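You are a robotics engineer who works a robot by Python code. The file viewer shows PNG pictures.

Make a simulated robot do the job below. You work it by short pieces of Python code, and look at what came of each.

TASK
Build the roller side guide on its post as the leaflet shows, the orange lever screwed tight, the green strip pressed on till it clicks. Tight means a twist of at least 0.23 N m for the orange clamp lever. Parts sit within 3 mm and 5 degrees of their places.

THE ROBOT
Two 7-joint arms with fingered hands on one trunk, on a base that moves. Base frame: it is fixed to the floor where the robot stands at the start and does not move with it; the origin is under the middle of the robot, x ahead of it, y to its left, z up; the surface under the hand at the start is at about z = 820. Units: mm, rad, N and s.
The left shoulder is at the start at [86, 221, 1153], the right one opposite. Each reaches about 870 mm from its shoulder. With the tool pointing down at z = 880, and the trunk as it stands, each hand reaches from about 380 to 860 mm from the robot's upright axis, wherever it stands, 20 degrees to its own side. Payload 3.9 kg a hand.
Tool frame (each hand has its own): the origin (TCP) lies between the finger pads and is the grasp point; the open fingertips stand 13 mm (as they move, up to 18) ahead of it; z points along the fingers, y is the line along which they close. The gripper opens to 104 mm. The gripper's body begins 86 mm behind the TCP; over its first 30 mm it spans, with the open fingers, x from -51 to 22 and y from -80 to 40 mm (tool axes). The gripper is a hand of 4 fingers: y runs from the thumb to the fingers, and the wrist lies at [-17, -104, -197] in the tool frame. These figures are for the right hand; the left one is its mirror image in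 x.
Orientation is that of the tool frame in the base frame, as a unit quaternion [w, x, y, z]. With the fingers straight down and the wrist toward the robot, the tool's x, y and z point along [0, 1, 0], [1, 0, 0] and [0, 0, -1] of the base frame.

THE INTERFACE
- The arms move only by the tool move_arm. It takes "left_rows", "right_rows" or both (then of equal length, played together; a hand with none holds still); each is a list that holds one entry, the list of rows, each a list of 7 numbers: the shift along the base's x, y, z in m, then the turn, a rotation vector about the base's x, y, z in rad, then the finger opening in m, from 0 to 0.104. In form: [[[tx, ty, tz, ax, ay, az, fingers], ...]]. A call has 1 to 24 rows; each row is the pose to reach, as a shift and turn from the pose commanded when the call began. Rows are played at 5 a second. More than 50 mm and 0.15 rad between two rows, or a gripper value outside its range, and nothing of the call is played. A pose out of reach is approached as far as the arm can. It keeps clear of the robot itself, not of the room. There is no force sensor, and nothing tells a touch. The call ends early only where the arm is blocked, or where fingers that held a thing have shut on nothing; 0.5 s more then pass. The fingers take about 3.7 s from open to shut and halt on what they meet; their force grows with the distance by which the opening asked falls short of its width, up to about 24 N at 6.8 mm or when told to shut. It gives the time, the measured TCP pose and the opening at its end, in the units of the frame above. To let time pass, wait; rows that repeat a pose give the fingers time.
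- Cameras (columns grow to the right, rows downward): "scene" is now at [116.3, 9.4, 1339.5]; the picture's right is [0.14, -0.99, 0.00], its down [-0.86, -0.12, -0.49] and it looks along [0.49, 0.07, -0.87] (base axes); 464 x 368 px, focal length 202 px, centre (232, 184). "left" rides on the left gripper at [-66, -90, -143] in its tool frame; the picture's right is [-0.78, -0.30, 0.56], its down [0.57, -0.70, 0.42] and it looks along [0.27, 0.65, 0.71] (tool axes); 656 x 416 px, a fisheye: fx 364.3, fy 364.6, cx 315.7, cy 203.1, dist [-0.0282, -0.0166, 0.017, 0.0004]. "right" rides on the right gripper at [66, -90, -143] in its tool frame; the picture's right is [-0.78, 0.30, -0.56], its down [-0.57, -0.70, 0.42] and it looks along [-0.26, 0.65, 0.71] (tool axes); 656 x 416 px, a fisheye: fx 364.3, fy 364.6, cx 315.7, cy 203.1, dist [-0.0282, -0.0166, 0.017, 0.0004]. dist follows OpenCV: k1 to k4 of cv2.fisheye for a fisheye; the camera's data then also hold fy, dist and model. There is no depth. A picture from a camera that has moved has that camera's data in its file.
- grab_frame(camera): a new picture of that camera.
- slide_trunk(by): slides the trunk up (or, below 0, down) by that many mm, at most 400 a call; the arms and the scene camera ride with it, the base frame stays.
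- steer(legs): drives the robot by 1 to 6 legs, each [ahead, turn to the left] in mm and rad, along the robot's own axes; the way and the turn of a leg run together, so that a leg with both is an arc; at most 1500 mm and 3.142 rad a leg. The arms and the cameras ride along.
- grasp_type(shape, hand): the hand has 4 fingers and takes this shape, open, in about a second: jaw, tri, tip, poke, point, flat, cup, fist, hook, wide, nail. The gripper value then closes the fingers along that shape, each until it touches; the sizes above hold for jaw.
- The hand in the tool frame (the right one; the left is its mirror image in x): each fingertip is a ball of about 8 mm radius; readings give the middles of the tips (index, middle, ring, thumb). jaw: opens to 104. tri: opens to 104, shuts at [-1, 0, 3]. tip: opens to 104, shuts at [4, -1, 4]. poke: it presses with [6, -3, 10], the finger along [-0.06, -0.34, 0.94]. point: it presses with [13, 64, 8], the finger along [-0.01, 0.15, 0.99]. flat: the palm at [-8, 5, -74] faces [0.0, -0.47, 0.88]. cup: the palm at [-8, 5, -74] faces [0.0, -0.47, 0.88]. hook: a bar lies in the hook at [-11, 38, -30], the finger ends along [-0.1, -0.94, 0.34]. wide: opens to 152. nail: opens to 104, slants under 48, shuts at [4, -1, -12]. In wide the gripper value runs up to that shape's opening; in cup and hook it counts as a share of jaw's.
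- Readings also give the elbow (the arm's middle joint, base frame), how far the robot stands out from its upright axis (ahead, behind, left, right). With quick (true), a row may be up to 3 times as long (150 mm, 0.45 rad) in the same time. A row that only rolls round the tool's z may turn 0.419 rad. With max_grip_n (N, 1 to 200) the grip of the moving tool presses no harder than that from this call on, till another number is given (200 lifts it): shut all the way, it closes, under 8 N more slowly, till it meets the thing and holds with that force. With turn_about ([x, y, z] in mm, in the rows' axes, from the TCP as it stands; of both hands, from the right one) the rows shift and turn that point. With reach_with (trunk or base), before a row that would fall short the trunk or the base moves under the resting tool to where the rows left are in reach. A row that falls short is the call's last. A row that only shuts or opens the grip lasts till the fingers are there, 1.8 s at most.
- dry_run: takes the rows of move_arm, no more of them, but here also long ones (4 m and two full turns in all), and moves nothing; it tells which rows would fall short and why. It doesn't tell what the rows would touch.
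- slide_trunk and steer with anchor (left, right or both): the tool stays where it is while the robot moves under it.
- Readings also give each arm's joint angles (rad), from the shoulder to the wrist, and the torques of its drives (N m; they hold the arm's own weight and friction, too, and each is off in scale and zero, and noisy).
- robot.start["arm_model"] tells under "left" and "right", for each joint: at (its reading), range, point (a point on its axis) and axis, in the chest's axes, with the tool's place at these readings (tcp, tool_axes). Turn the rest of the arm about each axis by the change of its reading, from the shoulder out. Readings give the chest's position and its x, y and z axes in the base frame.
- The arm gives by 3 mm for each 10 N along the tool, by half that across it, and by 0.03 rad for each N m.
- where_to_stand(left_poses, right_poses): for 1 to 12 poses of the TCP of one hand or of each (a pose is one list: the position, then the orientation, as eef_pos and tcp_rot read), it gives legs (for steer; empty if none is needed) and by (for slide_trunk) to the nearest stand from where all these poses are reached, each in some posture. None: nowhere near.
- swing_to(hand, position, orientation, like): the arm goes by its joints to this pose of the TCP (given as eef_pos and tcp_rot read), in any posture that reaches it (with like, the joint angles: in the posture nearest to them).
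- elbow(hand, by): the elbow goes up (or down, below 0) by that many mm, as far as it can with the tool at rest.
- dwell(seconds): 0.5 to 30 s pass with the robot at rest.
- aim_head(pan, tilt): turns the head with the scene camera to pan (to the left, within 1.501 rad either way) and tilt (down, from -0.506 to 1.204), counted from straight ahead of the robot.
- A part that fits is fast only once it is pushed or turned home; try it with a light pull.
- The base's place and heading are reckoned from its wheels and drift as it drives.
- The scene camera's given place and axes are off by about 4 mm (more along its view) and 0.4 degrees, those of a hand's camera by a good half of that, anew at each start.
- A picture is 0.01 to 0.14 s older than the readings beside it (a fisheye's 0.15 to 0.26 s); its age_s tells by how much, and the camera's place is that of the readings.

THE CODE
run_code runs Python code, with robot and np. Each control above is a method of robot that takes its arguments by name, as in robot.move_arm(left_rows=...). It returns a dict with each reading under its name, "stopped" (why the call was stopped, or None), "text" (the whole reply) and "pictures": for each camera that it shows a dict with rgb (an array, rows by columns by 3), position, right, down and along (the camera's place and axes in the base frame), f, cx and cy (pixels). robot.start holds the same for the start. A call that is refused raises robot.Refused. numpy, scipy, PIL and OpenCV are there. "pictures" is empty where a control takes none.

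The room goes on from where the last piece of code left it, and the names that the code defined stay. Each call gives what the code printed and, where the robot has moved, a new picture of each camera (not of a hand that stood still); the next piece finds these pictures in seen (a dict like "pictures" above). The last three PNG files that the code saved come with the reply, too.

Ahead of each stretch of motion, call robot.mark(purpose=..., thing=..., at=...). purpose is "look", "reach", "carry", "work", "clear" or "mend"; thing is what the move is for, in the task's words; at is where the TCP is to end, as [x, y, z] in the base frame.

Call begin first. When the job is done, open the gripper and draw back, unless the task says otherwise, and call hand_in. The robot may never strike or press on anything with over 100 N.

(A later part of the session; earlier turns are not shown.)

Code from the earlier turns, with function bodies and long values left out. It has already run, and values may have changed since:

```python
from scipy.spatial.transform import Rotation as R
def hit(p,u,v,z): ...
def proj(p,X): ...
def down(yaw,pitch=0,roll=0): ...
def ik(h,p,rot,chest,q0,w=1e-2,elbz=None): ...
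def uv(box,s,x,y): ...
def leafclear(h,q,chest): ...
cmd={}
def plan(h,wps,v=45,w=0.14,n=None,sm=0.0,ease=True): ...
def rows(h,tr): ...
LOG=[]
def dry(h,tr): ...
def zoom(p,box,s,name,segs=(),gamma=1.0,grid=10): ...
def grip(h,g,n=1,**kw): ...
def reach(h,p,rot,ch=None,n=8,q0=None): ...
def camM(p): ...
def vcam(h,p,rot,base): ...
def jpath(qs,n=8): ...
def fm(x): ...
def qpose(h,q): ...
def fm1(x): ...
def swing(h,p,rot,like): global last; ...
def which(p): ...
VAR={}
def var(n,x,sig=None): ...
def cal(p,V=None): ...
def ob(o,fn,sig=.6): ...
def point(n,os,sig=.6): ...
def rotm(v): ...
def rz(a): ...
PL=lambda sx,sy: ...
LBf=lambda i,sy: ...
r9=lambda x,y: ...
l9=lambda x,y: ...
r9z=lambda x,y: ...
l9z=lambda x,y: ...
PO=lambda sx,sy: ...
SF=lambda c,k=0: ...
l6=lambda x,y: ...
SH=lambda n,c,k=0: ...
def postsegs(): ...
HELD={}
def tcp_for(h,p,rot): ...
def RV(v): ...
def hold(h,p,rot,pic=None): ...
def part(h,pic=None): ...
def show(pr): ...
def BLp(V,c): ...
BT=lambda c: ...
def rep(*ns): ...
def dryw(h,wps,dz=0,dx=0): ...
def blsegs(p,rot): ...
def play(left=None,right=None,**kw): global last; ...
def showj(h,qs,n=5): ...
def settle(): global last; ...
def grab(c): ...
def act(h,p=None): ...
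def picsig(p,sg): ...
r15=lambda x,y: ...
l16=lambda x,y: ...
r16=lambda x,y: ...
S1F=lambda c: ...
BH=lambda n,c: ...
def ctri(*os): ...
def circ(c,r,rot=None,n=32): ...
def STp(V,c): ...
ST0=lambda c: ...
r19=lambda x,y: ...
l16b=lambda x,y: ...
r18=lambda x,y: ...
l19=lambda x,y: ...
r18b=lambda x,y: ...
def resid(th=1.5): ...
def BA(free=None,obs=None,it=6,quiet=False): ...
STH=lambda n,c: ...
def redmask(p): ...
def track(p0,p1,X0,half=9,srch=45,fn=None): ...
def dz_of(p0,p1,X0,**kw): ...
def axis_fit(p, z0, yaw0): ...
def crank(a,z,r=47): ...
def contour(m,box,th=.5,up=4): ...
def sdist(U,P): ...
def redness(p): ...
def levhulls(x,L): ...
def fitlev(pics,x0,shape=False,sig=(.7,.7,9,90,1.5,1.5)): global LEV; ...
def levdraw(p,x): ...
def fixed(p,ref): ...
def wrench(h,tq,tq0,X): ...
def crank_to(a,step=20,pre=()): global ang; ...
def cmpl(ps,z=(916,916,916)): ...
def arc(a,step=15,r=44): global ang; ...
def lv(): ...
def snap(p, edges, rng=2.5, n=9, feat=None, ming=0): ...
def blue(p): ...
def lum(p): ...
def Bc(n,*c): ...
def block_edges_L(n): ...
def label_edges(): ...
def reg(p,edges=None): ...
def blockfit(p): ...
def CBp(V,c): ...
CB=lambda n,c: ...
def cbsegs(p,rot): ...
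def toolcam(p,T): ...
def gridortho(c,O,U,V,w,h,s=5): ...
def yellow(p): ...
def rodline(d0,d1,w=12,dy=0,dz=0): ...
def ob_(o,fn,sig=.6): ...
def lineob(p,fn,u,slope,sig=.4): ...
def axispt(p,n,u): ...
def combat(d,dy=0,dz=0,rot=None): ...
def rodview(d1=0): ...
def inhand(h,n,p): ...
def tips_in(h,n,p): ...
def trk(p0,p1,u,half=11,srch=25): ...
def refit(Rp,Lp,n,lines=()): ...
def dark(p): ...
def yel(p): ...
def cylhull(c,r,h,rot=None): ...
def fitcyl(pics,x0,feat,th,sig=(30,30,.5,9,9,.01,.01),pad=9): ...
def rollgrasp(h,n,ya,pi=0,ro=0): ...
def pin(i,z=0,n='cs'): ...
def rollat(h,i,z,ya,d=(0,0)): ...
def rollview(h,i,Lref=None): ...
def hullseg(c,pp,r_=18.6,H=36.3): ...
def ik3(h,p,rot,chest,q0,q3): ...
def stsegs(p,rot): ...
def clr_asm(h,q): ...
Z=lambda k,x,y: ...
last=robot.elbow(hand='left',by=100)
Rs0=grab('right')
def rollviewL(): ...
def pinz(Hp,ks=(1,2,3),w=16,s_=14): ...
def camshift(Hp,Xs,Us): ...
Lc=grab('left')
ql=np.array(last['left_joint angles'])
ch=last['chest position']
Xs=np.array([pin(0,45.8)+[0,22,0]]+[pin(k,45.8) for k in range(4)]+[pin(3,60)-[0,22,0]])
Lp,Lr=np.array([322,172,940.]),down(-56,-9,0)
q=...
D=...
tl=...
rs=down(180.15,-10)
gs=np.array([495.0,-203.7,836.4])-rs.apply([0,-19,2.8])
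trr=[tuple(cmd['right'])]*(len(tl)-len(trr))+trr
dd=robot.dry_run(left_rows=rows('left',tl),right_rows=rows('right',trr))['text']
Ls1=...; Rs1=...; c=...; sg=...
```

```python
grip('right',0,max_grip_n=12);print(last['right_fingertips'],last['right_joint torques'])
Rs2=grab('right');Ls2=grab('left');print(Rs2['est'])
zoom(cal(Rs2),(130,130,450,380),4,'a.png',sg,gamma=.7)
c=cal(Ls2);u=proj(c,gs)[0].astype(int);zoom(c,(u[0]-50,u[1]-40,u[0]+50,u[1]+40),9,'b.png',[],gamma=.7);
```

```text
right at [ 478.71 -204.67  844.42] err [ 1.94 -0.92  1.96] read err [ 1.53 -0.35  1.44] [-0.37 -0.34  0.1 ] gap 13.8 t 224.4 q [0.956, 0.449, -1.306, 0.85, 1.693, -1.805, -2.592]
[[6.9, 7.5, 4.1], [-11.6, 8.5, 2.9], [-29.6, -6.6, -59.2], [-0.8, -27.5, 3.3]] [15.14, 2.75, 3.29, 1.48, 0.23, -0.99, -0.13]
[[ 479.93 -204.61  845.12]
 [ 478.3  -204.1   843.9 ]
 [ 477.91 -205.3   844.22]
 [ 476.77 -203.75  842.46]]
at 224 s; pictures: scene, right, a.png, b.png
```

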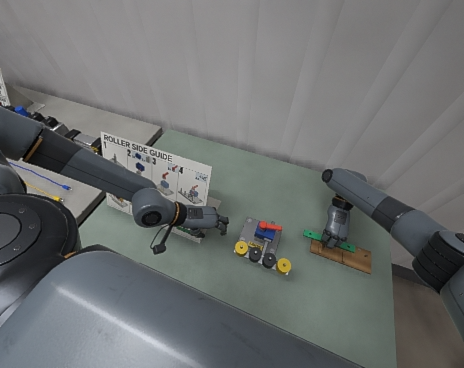

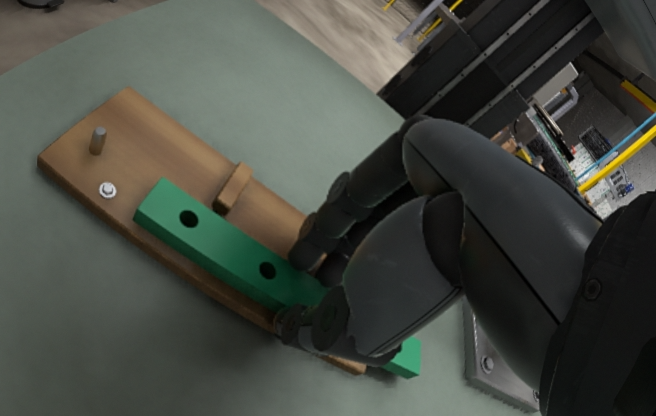

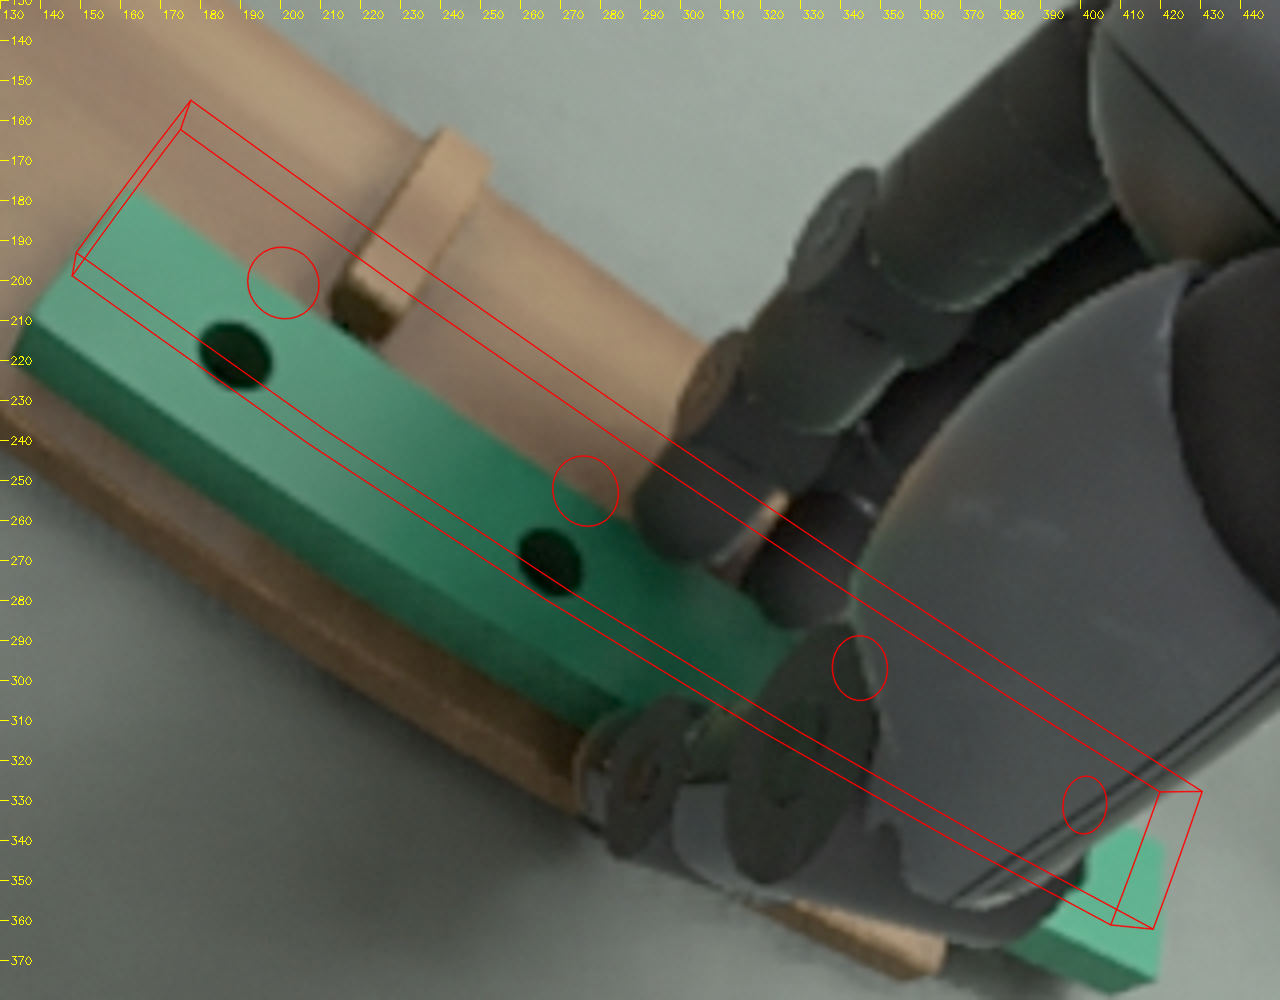

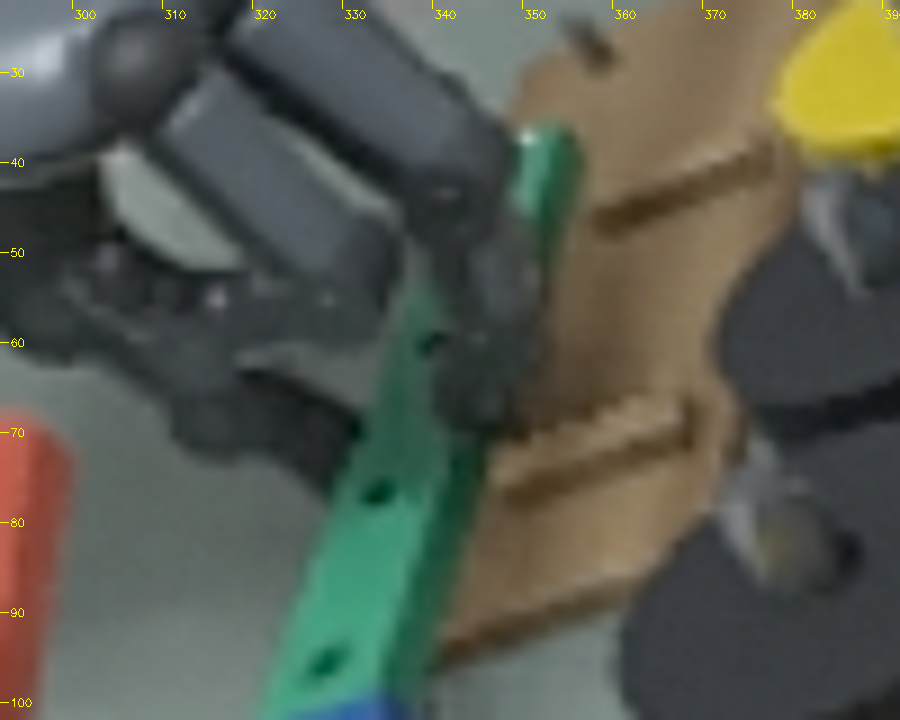

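```python
var('st1',[486,-203.7,828,0,0,0],[10,10,3,5,10,10])
var('pic%d'%id(Rs2),[0,0,0],.6)
pts={(-1,-1,1):(130,187),(1,-1,1):(27,313),(1,-1,0):(10,362),('h',3):(235,355),('h',2):(551,562),(1,1,1):(1157,978),(1,1,0):(1112,995),(-1,1,1):(1165,845)}
obs=[ob_((Rs2,*uv((130,130),4,*xy)),STH('st1',k)) for k,xy in pts.items()]
ol=(u[0]-50,u[1]-40)
obs+=[ob_((Ls2,*uv(ol,9,*xy)),STH('st1',k),1.) for k,xy in {('h',0):(324,663),('h',1):(377,492),('h',2):(432,343)}.items()]
sd=BA(['st1'],obs);rep('st1')
sg=stsegs(VAR['st1'][:3],RV(VAR['st1'][3:]))
zoom(cal(Rs2),(130,130,450,380),4,'a.png',sg,gamma=.7)
t_,r_=Rs2['tcp'];print(t_+r_.apply(Rs2['tips']))
t_,r_=Rs1['tcp'];print(t_+r_.apply(Rs1['tips']))
print('rail end',hit(cal(Rs2),*uv((130,130),4,340,277),834),hit(cal(Rs2),*uv((130,130),4,397,312),834))
```

```text
rms [('r', 0.5), ('l', 1.0)]
st1 [ 486.91 -203.53  828.87    0.07    0.13    1.08] [0.33 0.12 0.37 0.29 0.99 0.22]
[[ 470.66 -211.62  841.68]
 [ 469.8  -193.12  842.91]
 [ 495.03 -174.63  901.48]
 [ 505.27 -203.81  836.54]]
[[ 451.97 -213.94  843.6 ]
 [ 450.91 -193.84  843.83]
 [ 493.7  -173.18  895.22]
 [ 505.82 -204.51  836.65]]
rail end [ 464.62 -264.14  834.  ] [ 463.85 -255.58  834.  ]
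at 224 s; pictures: a.png
```

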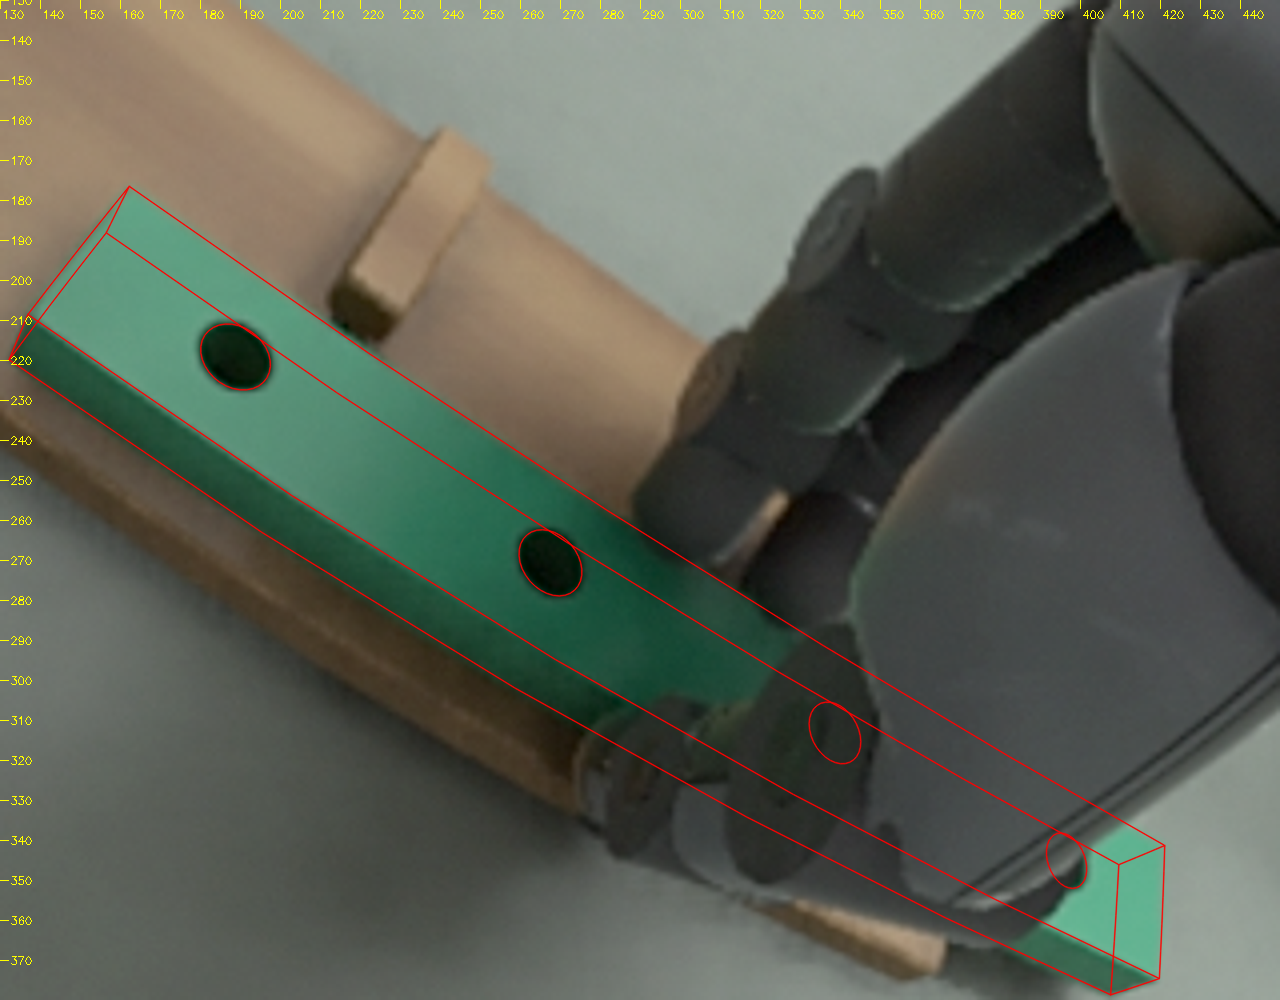

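```python
rs=down(181,-1.5);gs=np.array([486.6,-204.0,836.4])-rs.apply([-.3,-.8,3.4]);print(gs)
robot.mark(purpose='mend',thing='green strip',at=gs.tolist())
p0,r0=cmd['right'][:2]
play(right=[(p0+[0,0,1.5],r0,0),(p0+[0,0,1.5],r0,44)])
trr=plan('right',[(gs+[-2,0,2.5],down(180.7,-4),42),(gs,rs,34)],n=4,sm=.2);print([t[0] for t in trr])
if play(right=trr):
    settle();Rs3=grab('right');Ls3=grab('left');print(Rs3['est'],last['right_fingertips'],last['right_joint torques'])
    t_,r_=Rs3['tcp'];print(t_+r_.apply(Rs3['tips']))
    zoom(cal(Rs3),(130,130,450,380),4,'a.png',sg,gamma=.7)
    c=cal(Ls3);zoom(c,(u[0]-50,u[1]-40,u[0]+50,u[1]+40),9,'b.png',[],gamma=.7)
```

```text
[ 485.89 -204.31  839.82]
right at [ 477.4  -203.74  844.17] err [0.62 0.01 0.22] read err [0.43 0.45 0.24] [ 0.06 -0.2   0.04] gap 45.2 t 226.7 q [0.955, 0.45, -1.302, 0.852, 1.696, -1.805, -2.595]
[array([ 478.83, -203.91,  843.48]), array([ 482.48, -204.19,  842.46]), array([ 484.95, -204.3 ,  840.8 ]), array([ 485.89, -204.31,  839.82])]
right at [ 486.46 -204.28  839.82] err [ 0.56  0.04 -0.  ] read err [ 0.41  0.51 -0.02] [ 0.17  0.07 -0.25] gap 34.6 t 228.0 q [0.92, 0.571, -1.3, 1.084, 1.632, -1.676, -2.508]
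[[ 487.91 -203.94  839.77]
 [ 486.6  -203.5   839.8 ]
 [ 487.27 -203.7   840.5 ]
 [ 485.89 -204.31  839.82]] [[8.7, 23.2, 3.9], [-11.9, 24.0, 4.0], [-29.8, -7.2, -54.6], [0.0, -26.0, 2.8]] [16.73, 3.78, 4.98, 1.55, -0.22, -0.66, -0.06]
[[ 463.73 -212.86  836.71]
 [ 462.66 -192.27  836.68]
 [ 495.27 -174.09  894.42]
 [ 512.83 -203.52  836.44]]
at 228 s; pictures: scene, right, a.png, b.png
```

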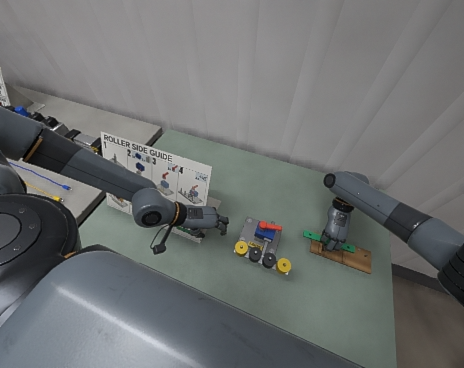

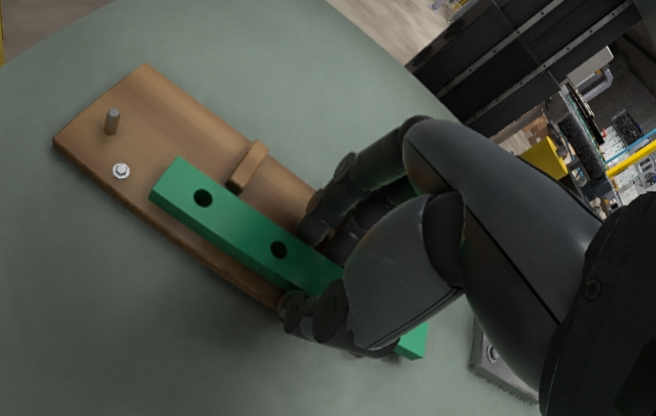

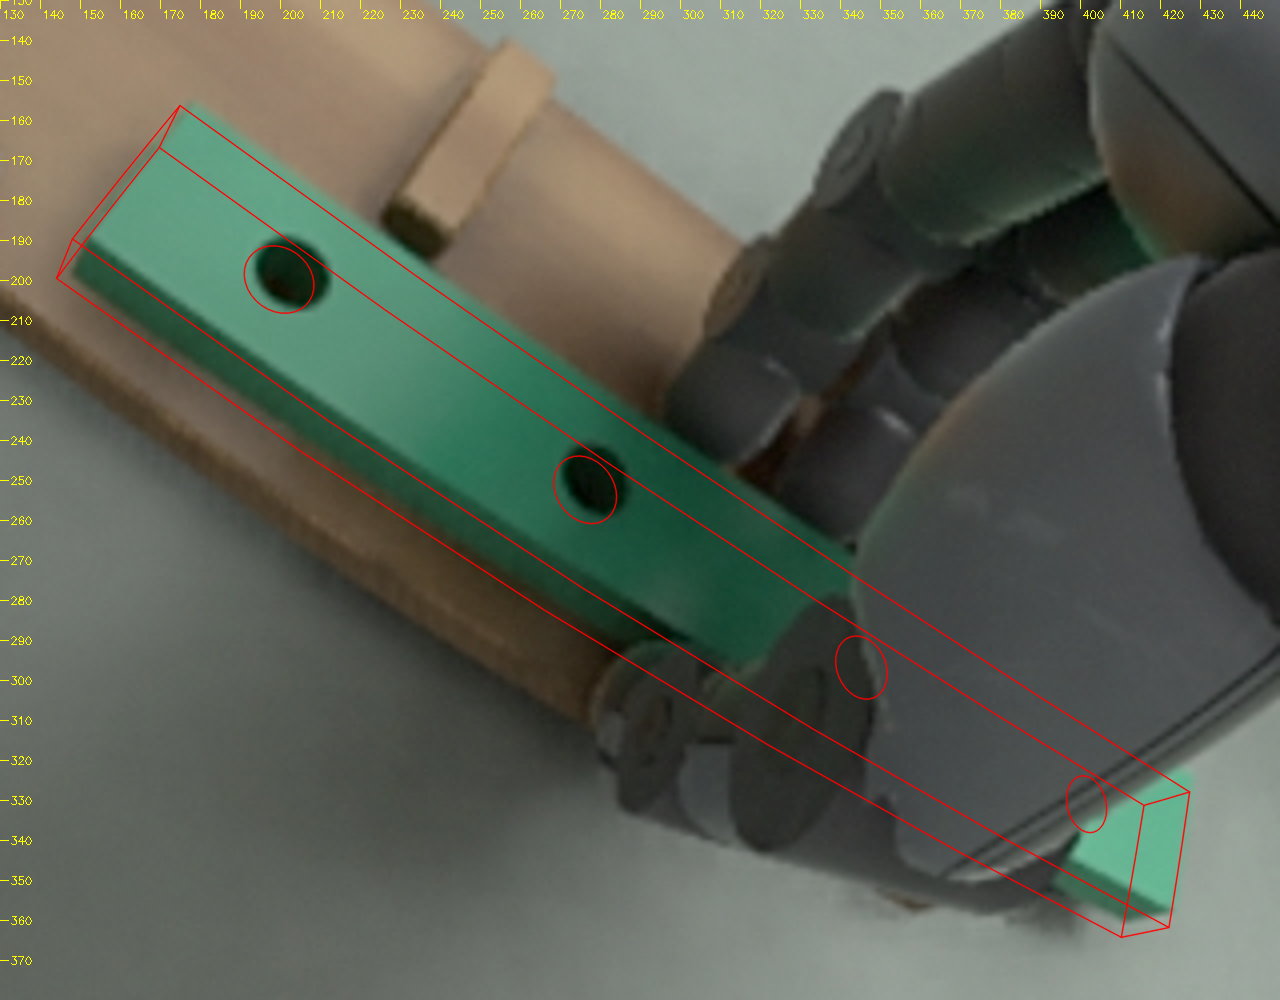

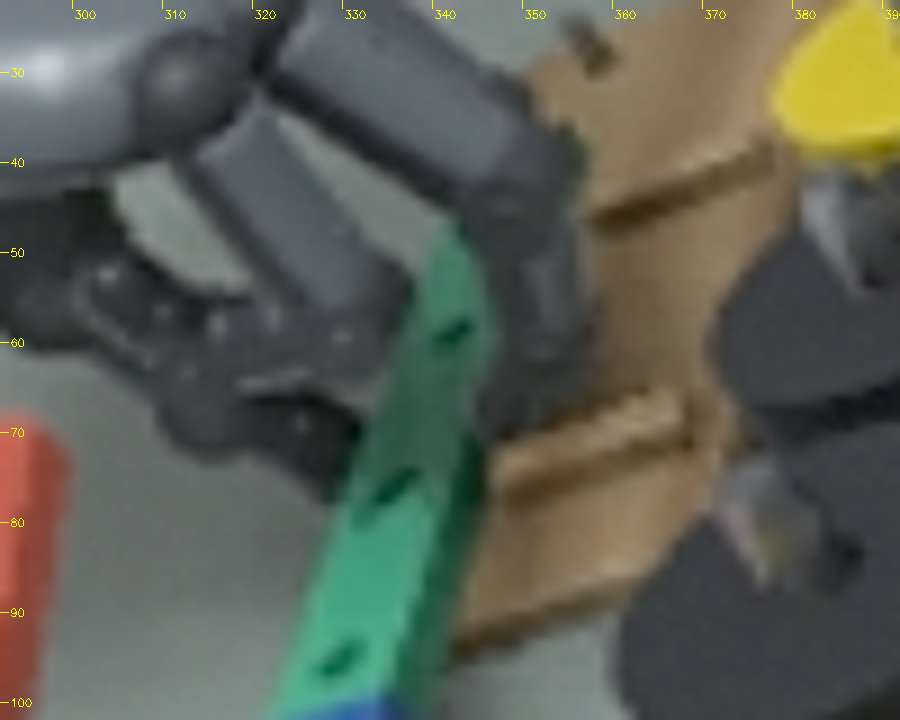

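```python
var('st2',[485,-203.7,828,0,0,0],[10,10,3,5,3,10])
pts={(-1,-1,1):(192,99),(1,-1,1):(86,234),(1,-1,0):(71,275),('h',3):(293,273),('h',2):(594,478),(1,1,1):(1172,908),(1,1,0):(1128,921),(-1,1,1):(1194,773)}
obs=[ob_((Rs3,*uv((130,130),4,*xy)),STH('st2',k)) for k,xy in pts.items()]
sd=BA(['st2'],obs);rep('st2')
robot.mark(purpose='reach',thing='green strip',at=gs.tolist())
cmd_p=gs+[-1.2,0,-.4]
play(right=[(cmd_p,rs,0)]+[(cmd_p,rs,0)],max_grip_n=12);print(last['right_fingertips'],last['right_joint torques'])
Rs4=grab('right');Ls4=grab('left');print(Rs4['est']);t_,r_=Rs4['tcp'];print(t_+r_.apply(Rs4['tips']))
sg=stsegs(VAR['st2'][:3],RV(VAR['st2'][3:]))
zoom(cal(Rs4),(130,130,450,380),4,'a.png',sg,gamma=.7);
```

```text
rms [('r', 0.5)]
st2 [ 484.02 -202.81  828.36    0.18    0.72    1.58] [0.34 0.13 0.44 0.33 1.01 0.22]
right at [ 484.86 -203.96  840.77] err [0.16 0.36 1.35] read err [0.01 0.21 1.78] [ 0.05  0.26 -0.27] gap 18.3 t 229.4 q [0.92, 0.574, -1.299, 1.093, 1.634, -1.679, -2.503]
[[8.0, 16.5, 5.2], [-11.9, 16.0, 3.8], [-29.8, -7.2, -54.6], [-0.2, -21.6, 2.8]] [16.49, 4.13, 5.23, 1.45, -0.62, 0.03, -0.15]
[[ 484.97 -203.81  841.6 ]
 [ 484.7  -204.1   841.2 ]
 [ 485.06 -203.61  840.86]
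 [ 484.69 -204.31  839.42]]
[[ 468.31 -212.16  836.07]
 [ 468.6  -192.26  837.48]
 [ 493.35 -174.1   895.16]
 [ 506.36 -203.48  837.31]]
at 229 s; pictures: scene, right, a.png
```

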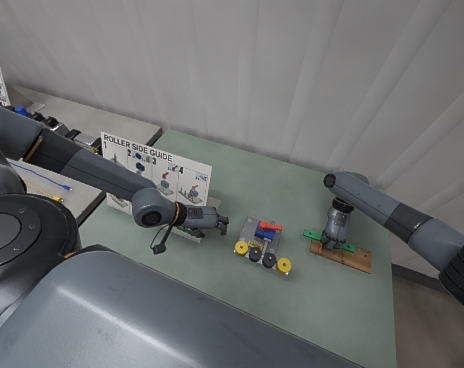

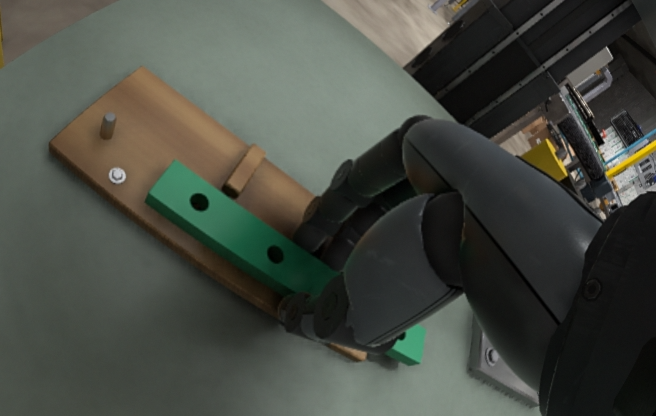

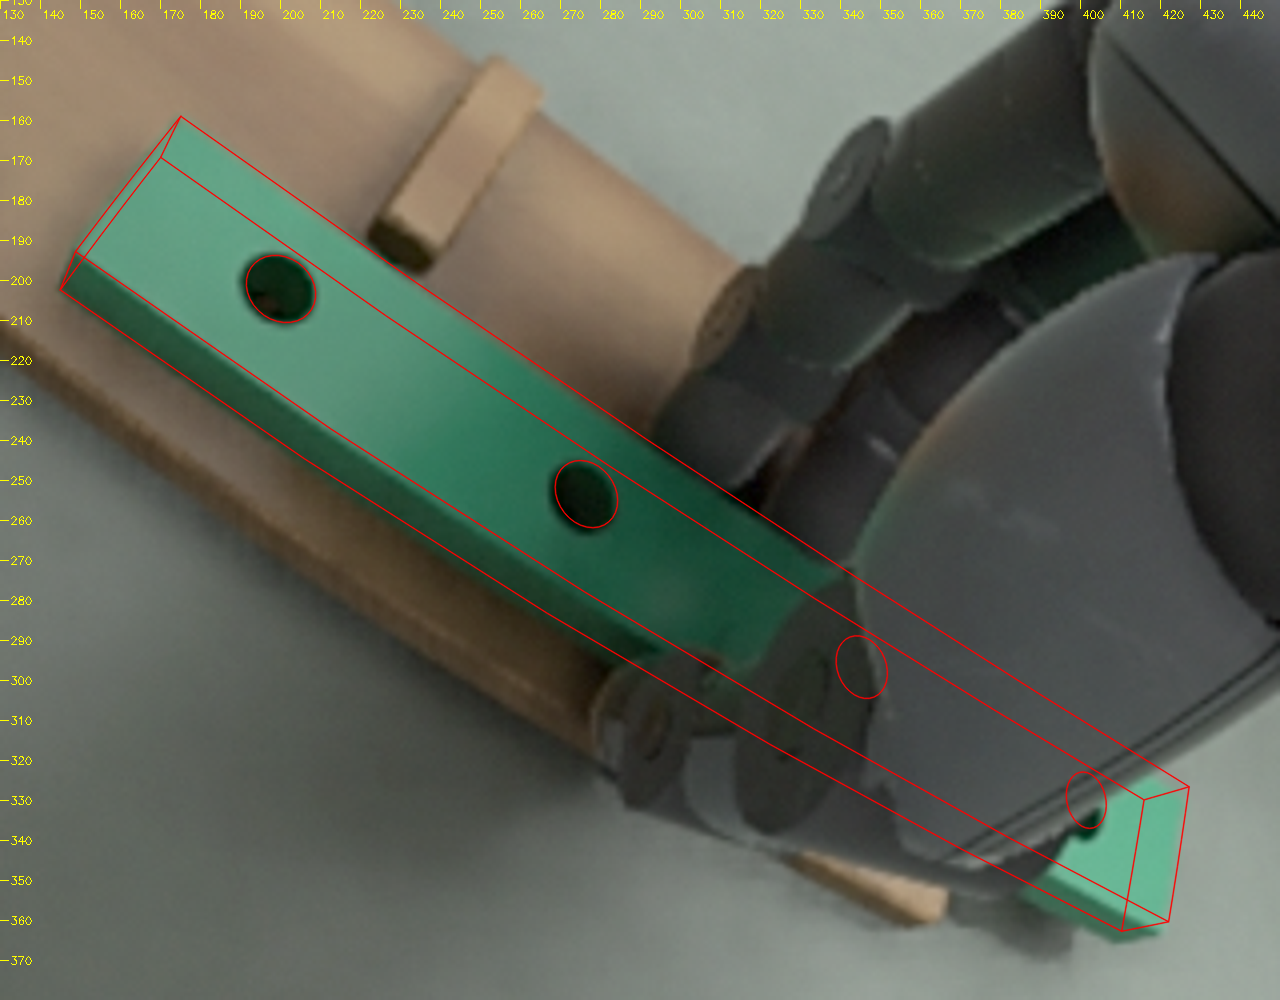

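```python
settle();print(last['right_fingertips'],last['right_finger_gap'],last['right_eef_pos'],last['right_joint torques'])
robot.mark(purpose='carry',thing='green strip',at=[314,4.6,947])
play(right=[(cmd_p+[0,0,z],rs,0) for z in (1.5,4,9)]);settle();print(last['right_fingertips'],last['right_joint torques'])
Rs5=grab('right');Ls5=grab('left');print(Rs5['est']);t_,r_=Rs5['tcp'];print(t_+r_.apply(Rs5['tips']))
zoom(cal(Rs5),(130,130,450,380),4,'a.png',[],gamma=.7)
c=cal(Ls5);zoom(c,(u[0]-50,u[1]-40,u[0]+50,u[1]+40),9,'b.png',[],gamma=.7);
```

```text
[[8.2, 16.3, 4.0], [-11.9, 16.0, 3.8], [-30.0, -7.0, -56.8], [-0.4, -20.3, 2.6]] 17.5 [485.8, -204.4, 841.7] [16.05, 4.06, 5.01, 1.51, -0.36, -0.32, -0.1]
right at [ 484.79 -204.26  847.61] err [ 0.1   0.05 -0.81] read err [ 0.21  0.51 -1.22] [ 0.1   0.14 -0.27] gap 16.7 t 231.0 q [0.92, 0.597, -1.292, 1.133, 1.637, -1.684, -2.485]
[[8.2, 16.3, 4.0], [-11.9, 16.0, 3.8], [-29.9, -4.9, -63.4], [-0.4, -20.3, 2.6]] [17.73, 4.17, 5.84, 1.81, -0.32, -0.7, -0.04]
[[ 485.23 -205.21  848.25]
 [ 484.9  -203.9   847.7 ]
 [ 485.06 -204.21  847.71]
 [ 484.69 -204.31  848.42]]
[[ 468.67 -212.81  844.47]
 [ 468.72 -192.71  844.7 ]
 [ 491.3  -174.54  911.31]
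 [ 505.18 -203.74  844.84]]
at 232 s; pictures: scene, right, a.png, b.png
```

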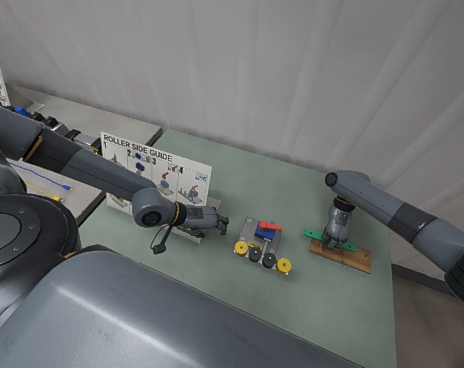

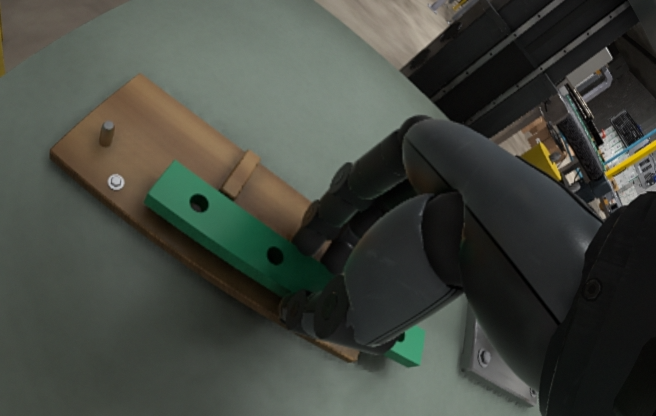

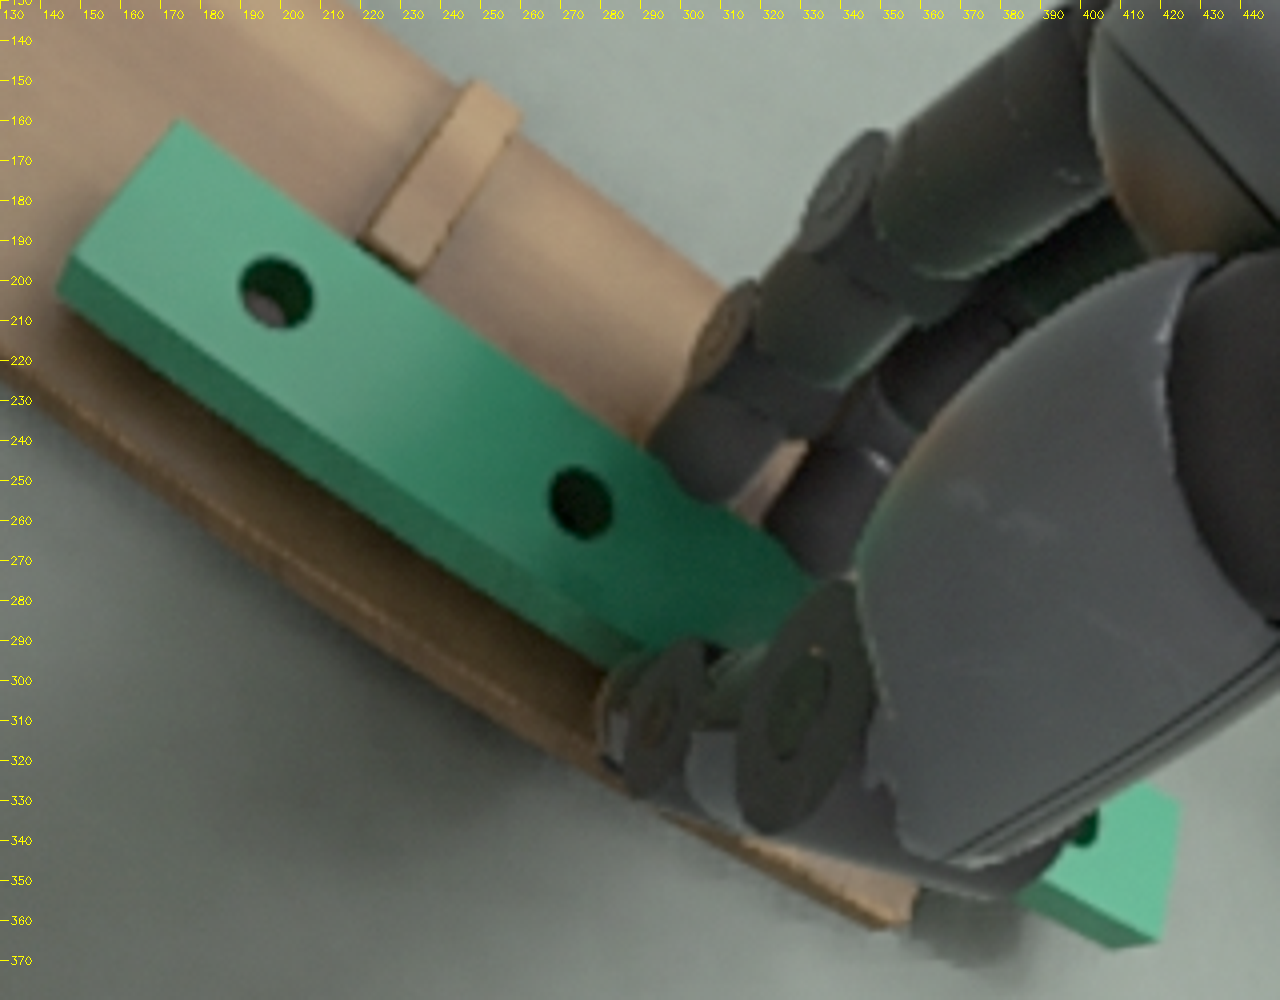

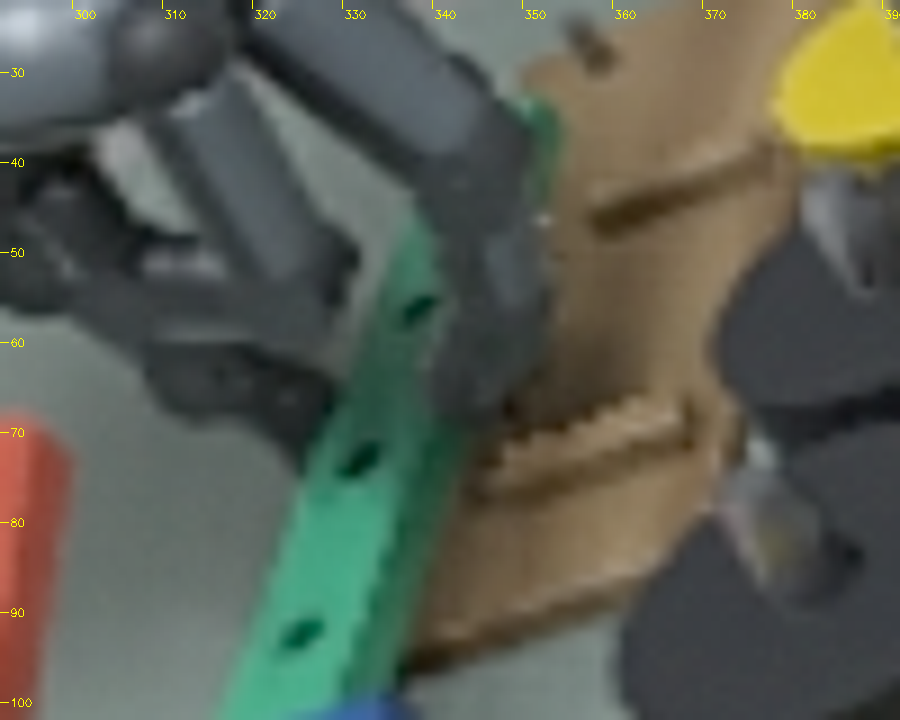

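```python
var('st3',[486,-203.7,836,0,0,0],[10,10,1,2,2,10])
pts={(-1,-1,1):(178,118),(1,-1,1):(73,253),(1,-1,0):(55,292),('h',3):(277,293),('h',2):(581,503),(1,1,1):(1160,939),(1,1,0):(1113,950),(-1,1,1):(1182,804)}
obs=[ob_((Rs5,*uv((130,130),4,*xy)),STH('st3',k)) for k,xy in pts.items()]
sd=BA(['st3'],obs);rep('st3')
hold('right',VAR['st3'][:3],RV(VAR['st3'][3:]),Rs5);print(HELD['right'][0],np.degrees((HELD['right'][1]*down(180)).as_rotvec()))
def stat(z,d=(0,0),dr=(0,0,0)):
    return tcp_for('right',(pin(1,z)+pin(2,z))/2+[d[0],d[1],0],RV(dr)*RV(VAR['cs'][3:]))
p1,r1=stat(56);print(p1)
trr=plan('right',[(cmd['right'][0]+[-4,0,45],None),([400,-150,985],r1),(p1+[8,-22,26],r1),(p1,r1)],v=36,sm=.8);print([np.round(t[0]).tolist() for t in trr])
dd=dry('right',trr);print(dd)
def stview():
    settle();Hp=grab('right');Op=grab('left');pp=part('right',Hp);print(show(pp),last['right_fingertips'],last['right_joint torques'])
    sg=stsegs(*pp)+[(circ(pin(k,z),r_),(0,255,255)) for k in range(4) for z,r_ in ((35.6,18.6),(45.8,2.6))]
    zoom(cal(Hp),(110,130,450,400),4,'a.png',sg,gamma=.7);zoom(cal(Op),(320,0,450,200),6,'b.png',sg,gamma=.7);return Hp,Op
if dd.startswith('every') and play(right=trr): Rs6,Ls6=stview()
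```

```text
rms [('r', 0.3)]
st3 [ 486.1  -203.39  835.38   -0.26    0.      0.89] [0.31 0.12 0.41 0.31 0.94 0.2 ]
[-0.98 -1.5  12.61] [ 1.64  0.36 -0.15]
[312.02   3.62 967.72]
[[482.0, -203.0, 866.0], [472.0, -198.0, 897.0], [455.0, -187.0, 922.0], [434.0, -173.0, 946.0], [414.0, -157.0, 967.0], [394.0, -137.0, 982.0], [376.0, -110.0, 987.0], [358.0, -81.0, 990.0], [341.0, -52.0, 991.0], [325.0, -24.0, 986.0], [316.0, -5.0, 974.0], [312.0, 4.0, 968.0]]
every row is in reach
right fingertips at the last pose, as now bent (base frame): [[296.0, -4.0, 964.0], [296.0, 15.0, 964.0], [318.0, 33.0, 1032.0], [332.0, 3.0, 965.0]]
right at [312.4    4.52 968.08] err [0.38 0.9  0.36] read err [0.78 0.78 0.08] [0.04 0.07 0.26] gap 16.7 t 234.4 q [0.974, 0.581, -1.293, 1.958, 1.73, -1.569, -1.613]
(array([313.75,   5.51, 955.5 ]), array([ 0.05, -0.94, -0.78])) [[7.4, 15.1, 3.0], [-11.9, 16.0, 3.8], [-29.9, -3.5, -64.6], [-0.7, -19.6, 3.4]] [13.75, 1.49, 7.37, 3.74, 0.1, -0.19, -0.04]
at 235 s; pictures: scene, right, a.png, b.png
```

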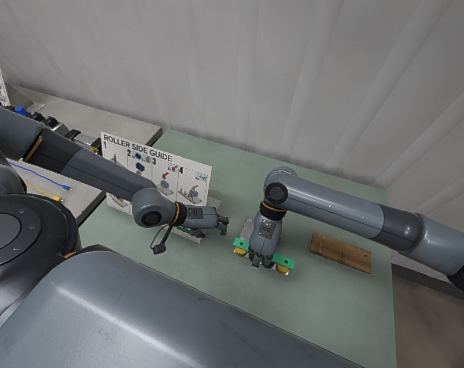

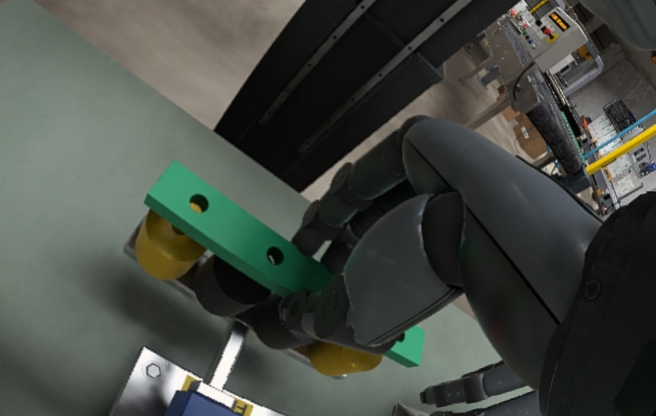

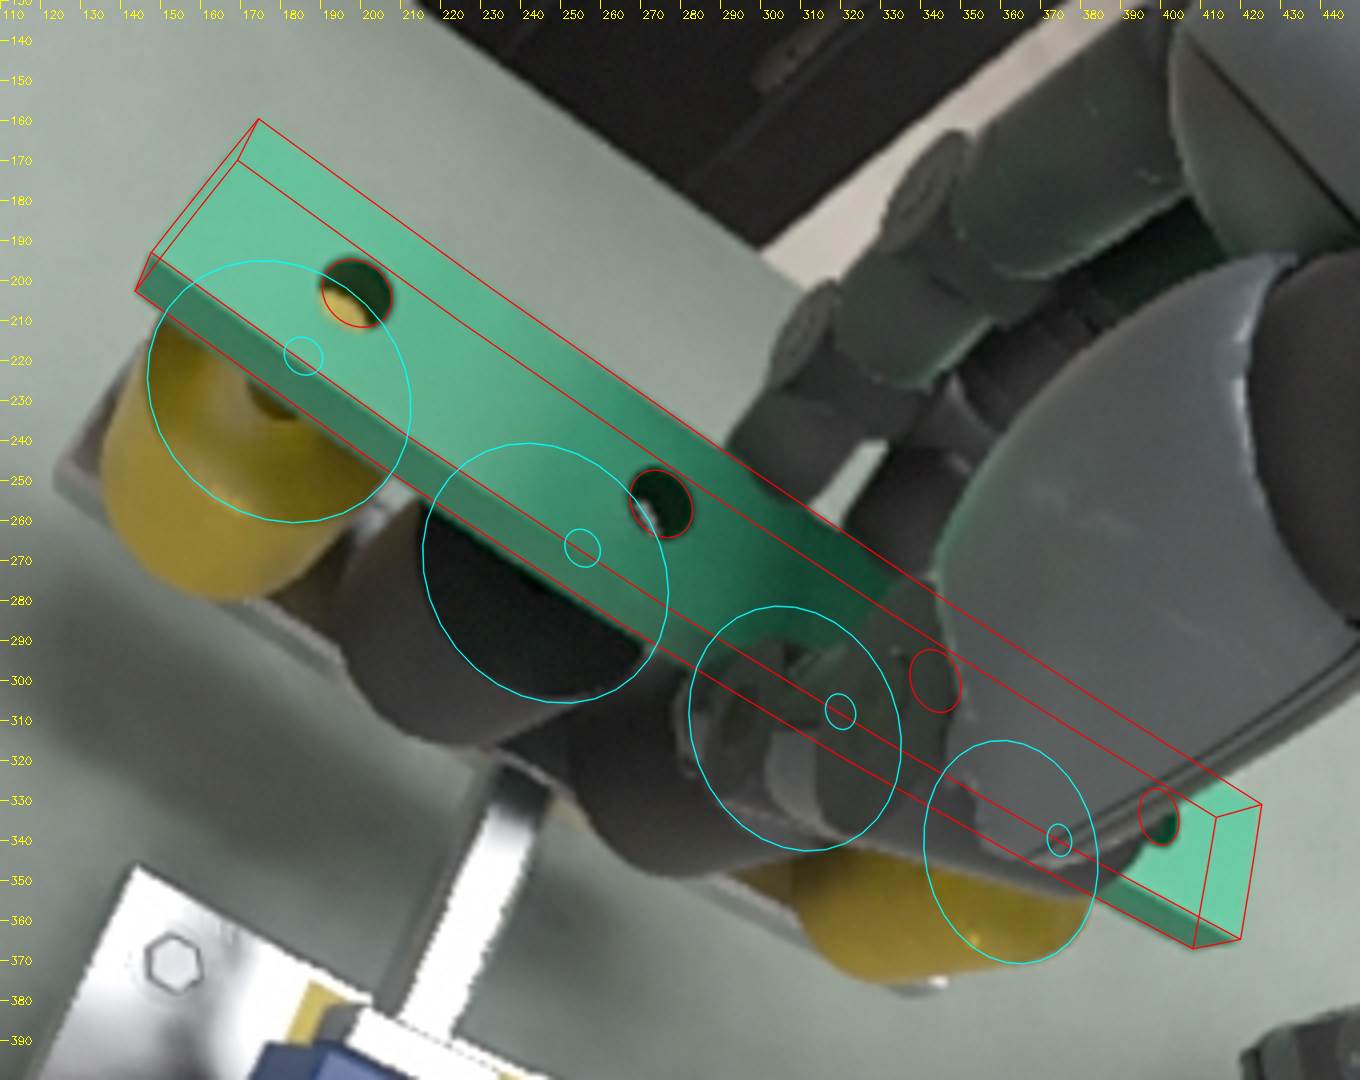

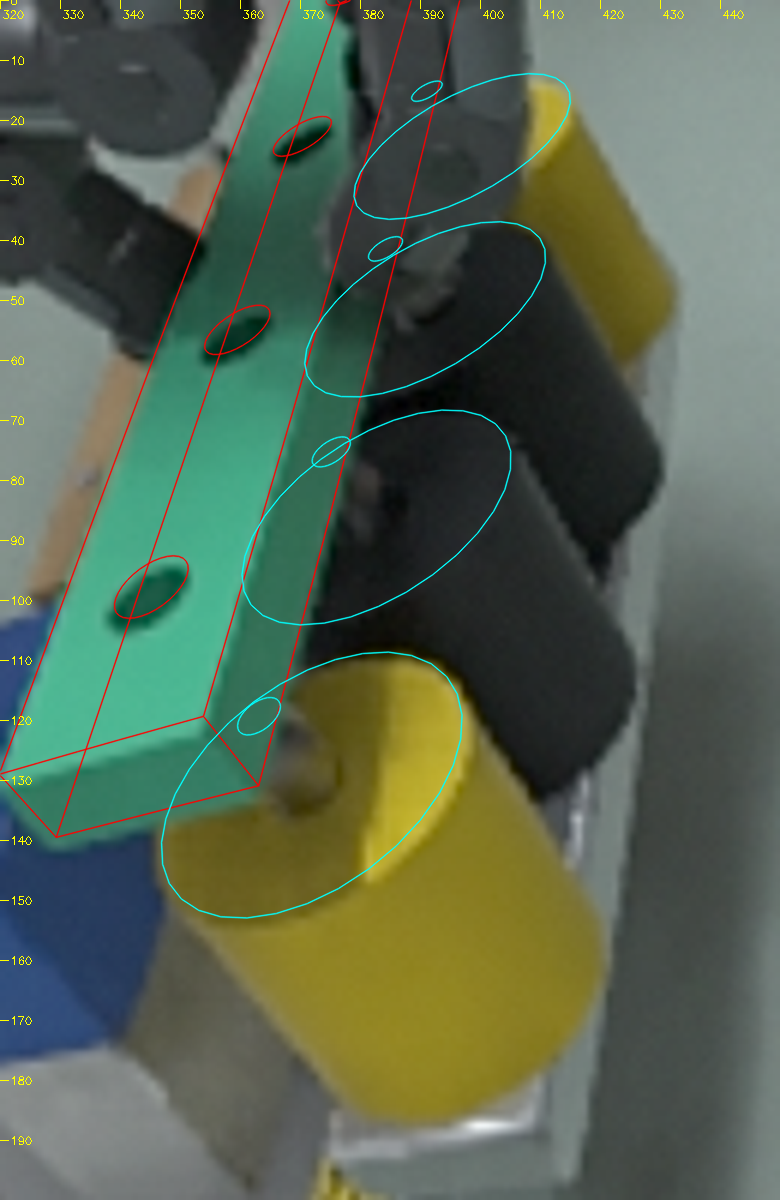

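```python
LL=[Ls1,Ls2,Ls3,Ls4,Ls5,Ls6]
for p in LL: print(p['tcp'][0],trk(Ls1,p,(365,232),12,4), trk(Ls1,p,(285,120),12,4))
Lref=vcam('left',np.mean([p['tcp'][0] for p in LL],0),R.concatenate([p['tcp'][1] for p in LL]).mean(),Ls5);Lref['rgb']=np.mean([p['rgb'] for p in LL[:5]],0).astype('uint8')
O=pinz(Lref,(0,1,2,3),12,16);print(O)
```

```text
[322.04 171.87 939.87] [0. 0. 1.] [0.01 0.01 1.  ]
[321.77 171.88 939.96] [-0.19  0.69  0.89] [0.17 0.28 0.99]
[321.69 171.85 940.01] [-0.21  0.66  0.9 ] [0.1  0.3  0.99]
[321.46 172.19 940.05] [-0.37  0.53  0.89] [-0.26  0.57  0.99]
[321.79 172.1  939.91] [-0.01  0.86  0.91] [0.25 0.44 0.99]
[321.51 171.98 939.74] [-0.24  0.64  0.88] [-0.12  0.51  0.96]
[(np.int64(351), np.int64(107)), (np.int64(363), np.int64(63)), (np.int64(372), np.int64(29)), (np.int64(379), np.int64(3))]
at 235 s; pictures: a.png
```

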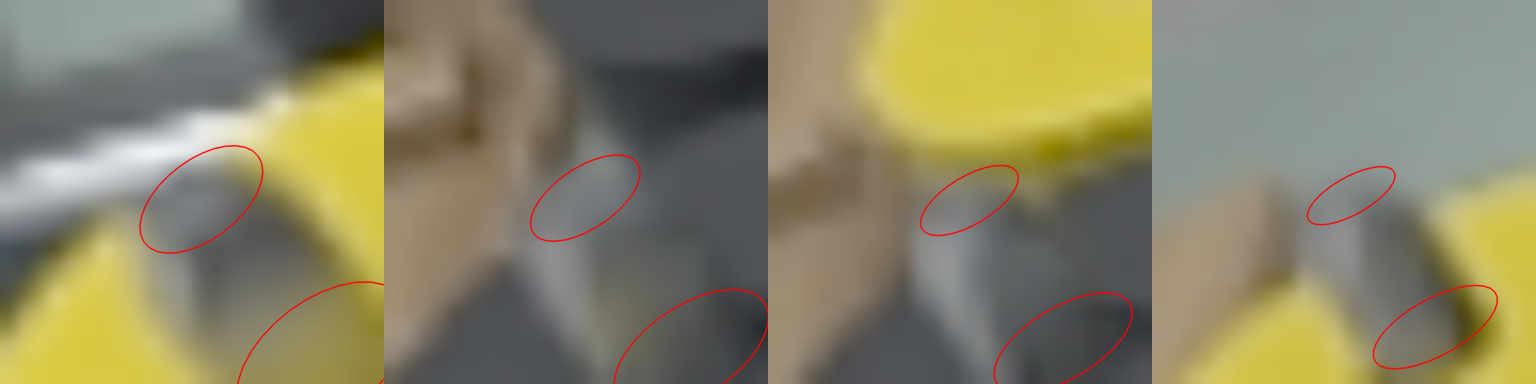

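```python
var('pic%d'%id(Lref),[0,0,0],.7)
obs=[ob_((Lref,*uv(O[k],16,x,y)),CB('cs',('pt',k)),.5) for k,(x,y) in enumerate(((192,203),(572-384,203),(957-768,205),(1335-1152,197)))]
print([CB('cs',('pt',k))(VAR)-pin(k,45.8) for k in (0,3)])
sd=BA(['pic%d'%id(Lref)],obs);print(VAR['pic%d'%id(Lref)])
ptsR=dict(pts)
def stfit(name,Rp,Lp,ptsL,org=(320,0),sc=6):
    pp=part('right',Rp);var(name,[*pp[0],*np.degrees(pp[1].as_rotvec())],[3,3,3,2,2,2]);var('pic%d'%id(Rp),[0,0,0],.35)
    obs=[ob_((Rp,*uv((130,130),4,*xy)),STH(name,k),.4) for k,xy in ptsR.items()]+[ob_((Lp,*uv(org,sc,*xy)),STH(name,k),.5) for k,xy in ptsL.items()]
    sd=BA([name,'pic%d'%id(Rp)],obs);v=VAR[name];print(v,sd[name],VAR['pic%d'%id(Rp)])
    for k in range(4):
        h=v[:3]+rotm(v[3:])@(STp(VAR,('h',k))*[1,1,0]);z=h[2]-pin(k)[2];print(k,h-pin(k,z),round(z,1))
Lf=fixed(Ls6,Lref)
stfit('st4',Rs6,Lf,{('h',0):(148,598),('h',1):(235,341),('h',2):(302,142),(-1,1,1):(205,733),(-1,1,0):(261,802),(1,1,0):(55,852)})
```

```text
[array([-0.,  0.,  0.]), array([-0.,  0.,  0.])]
rms [('l', 0.4)]
[-0.53 -0.14 -0.1 ]
rms [('r', 0.5), ('n', 0.6)]
[313.89   6.26 954.94  -0.09  -1.39  -0.73] [0.24 0.26 0.24 0.14 0.52 0.09] [ 0.09  0.7  -0.48]
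0 [0.09 1.58 0.01] 55.8
1 [0.33 1.64 0.01] 55.8
2 [0.57 1.58 0.01] 55.8
3 [0.81 1.65 0.01] 55.9
at 235 s; pictures: none, as the robot has not moved
```

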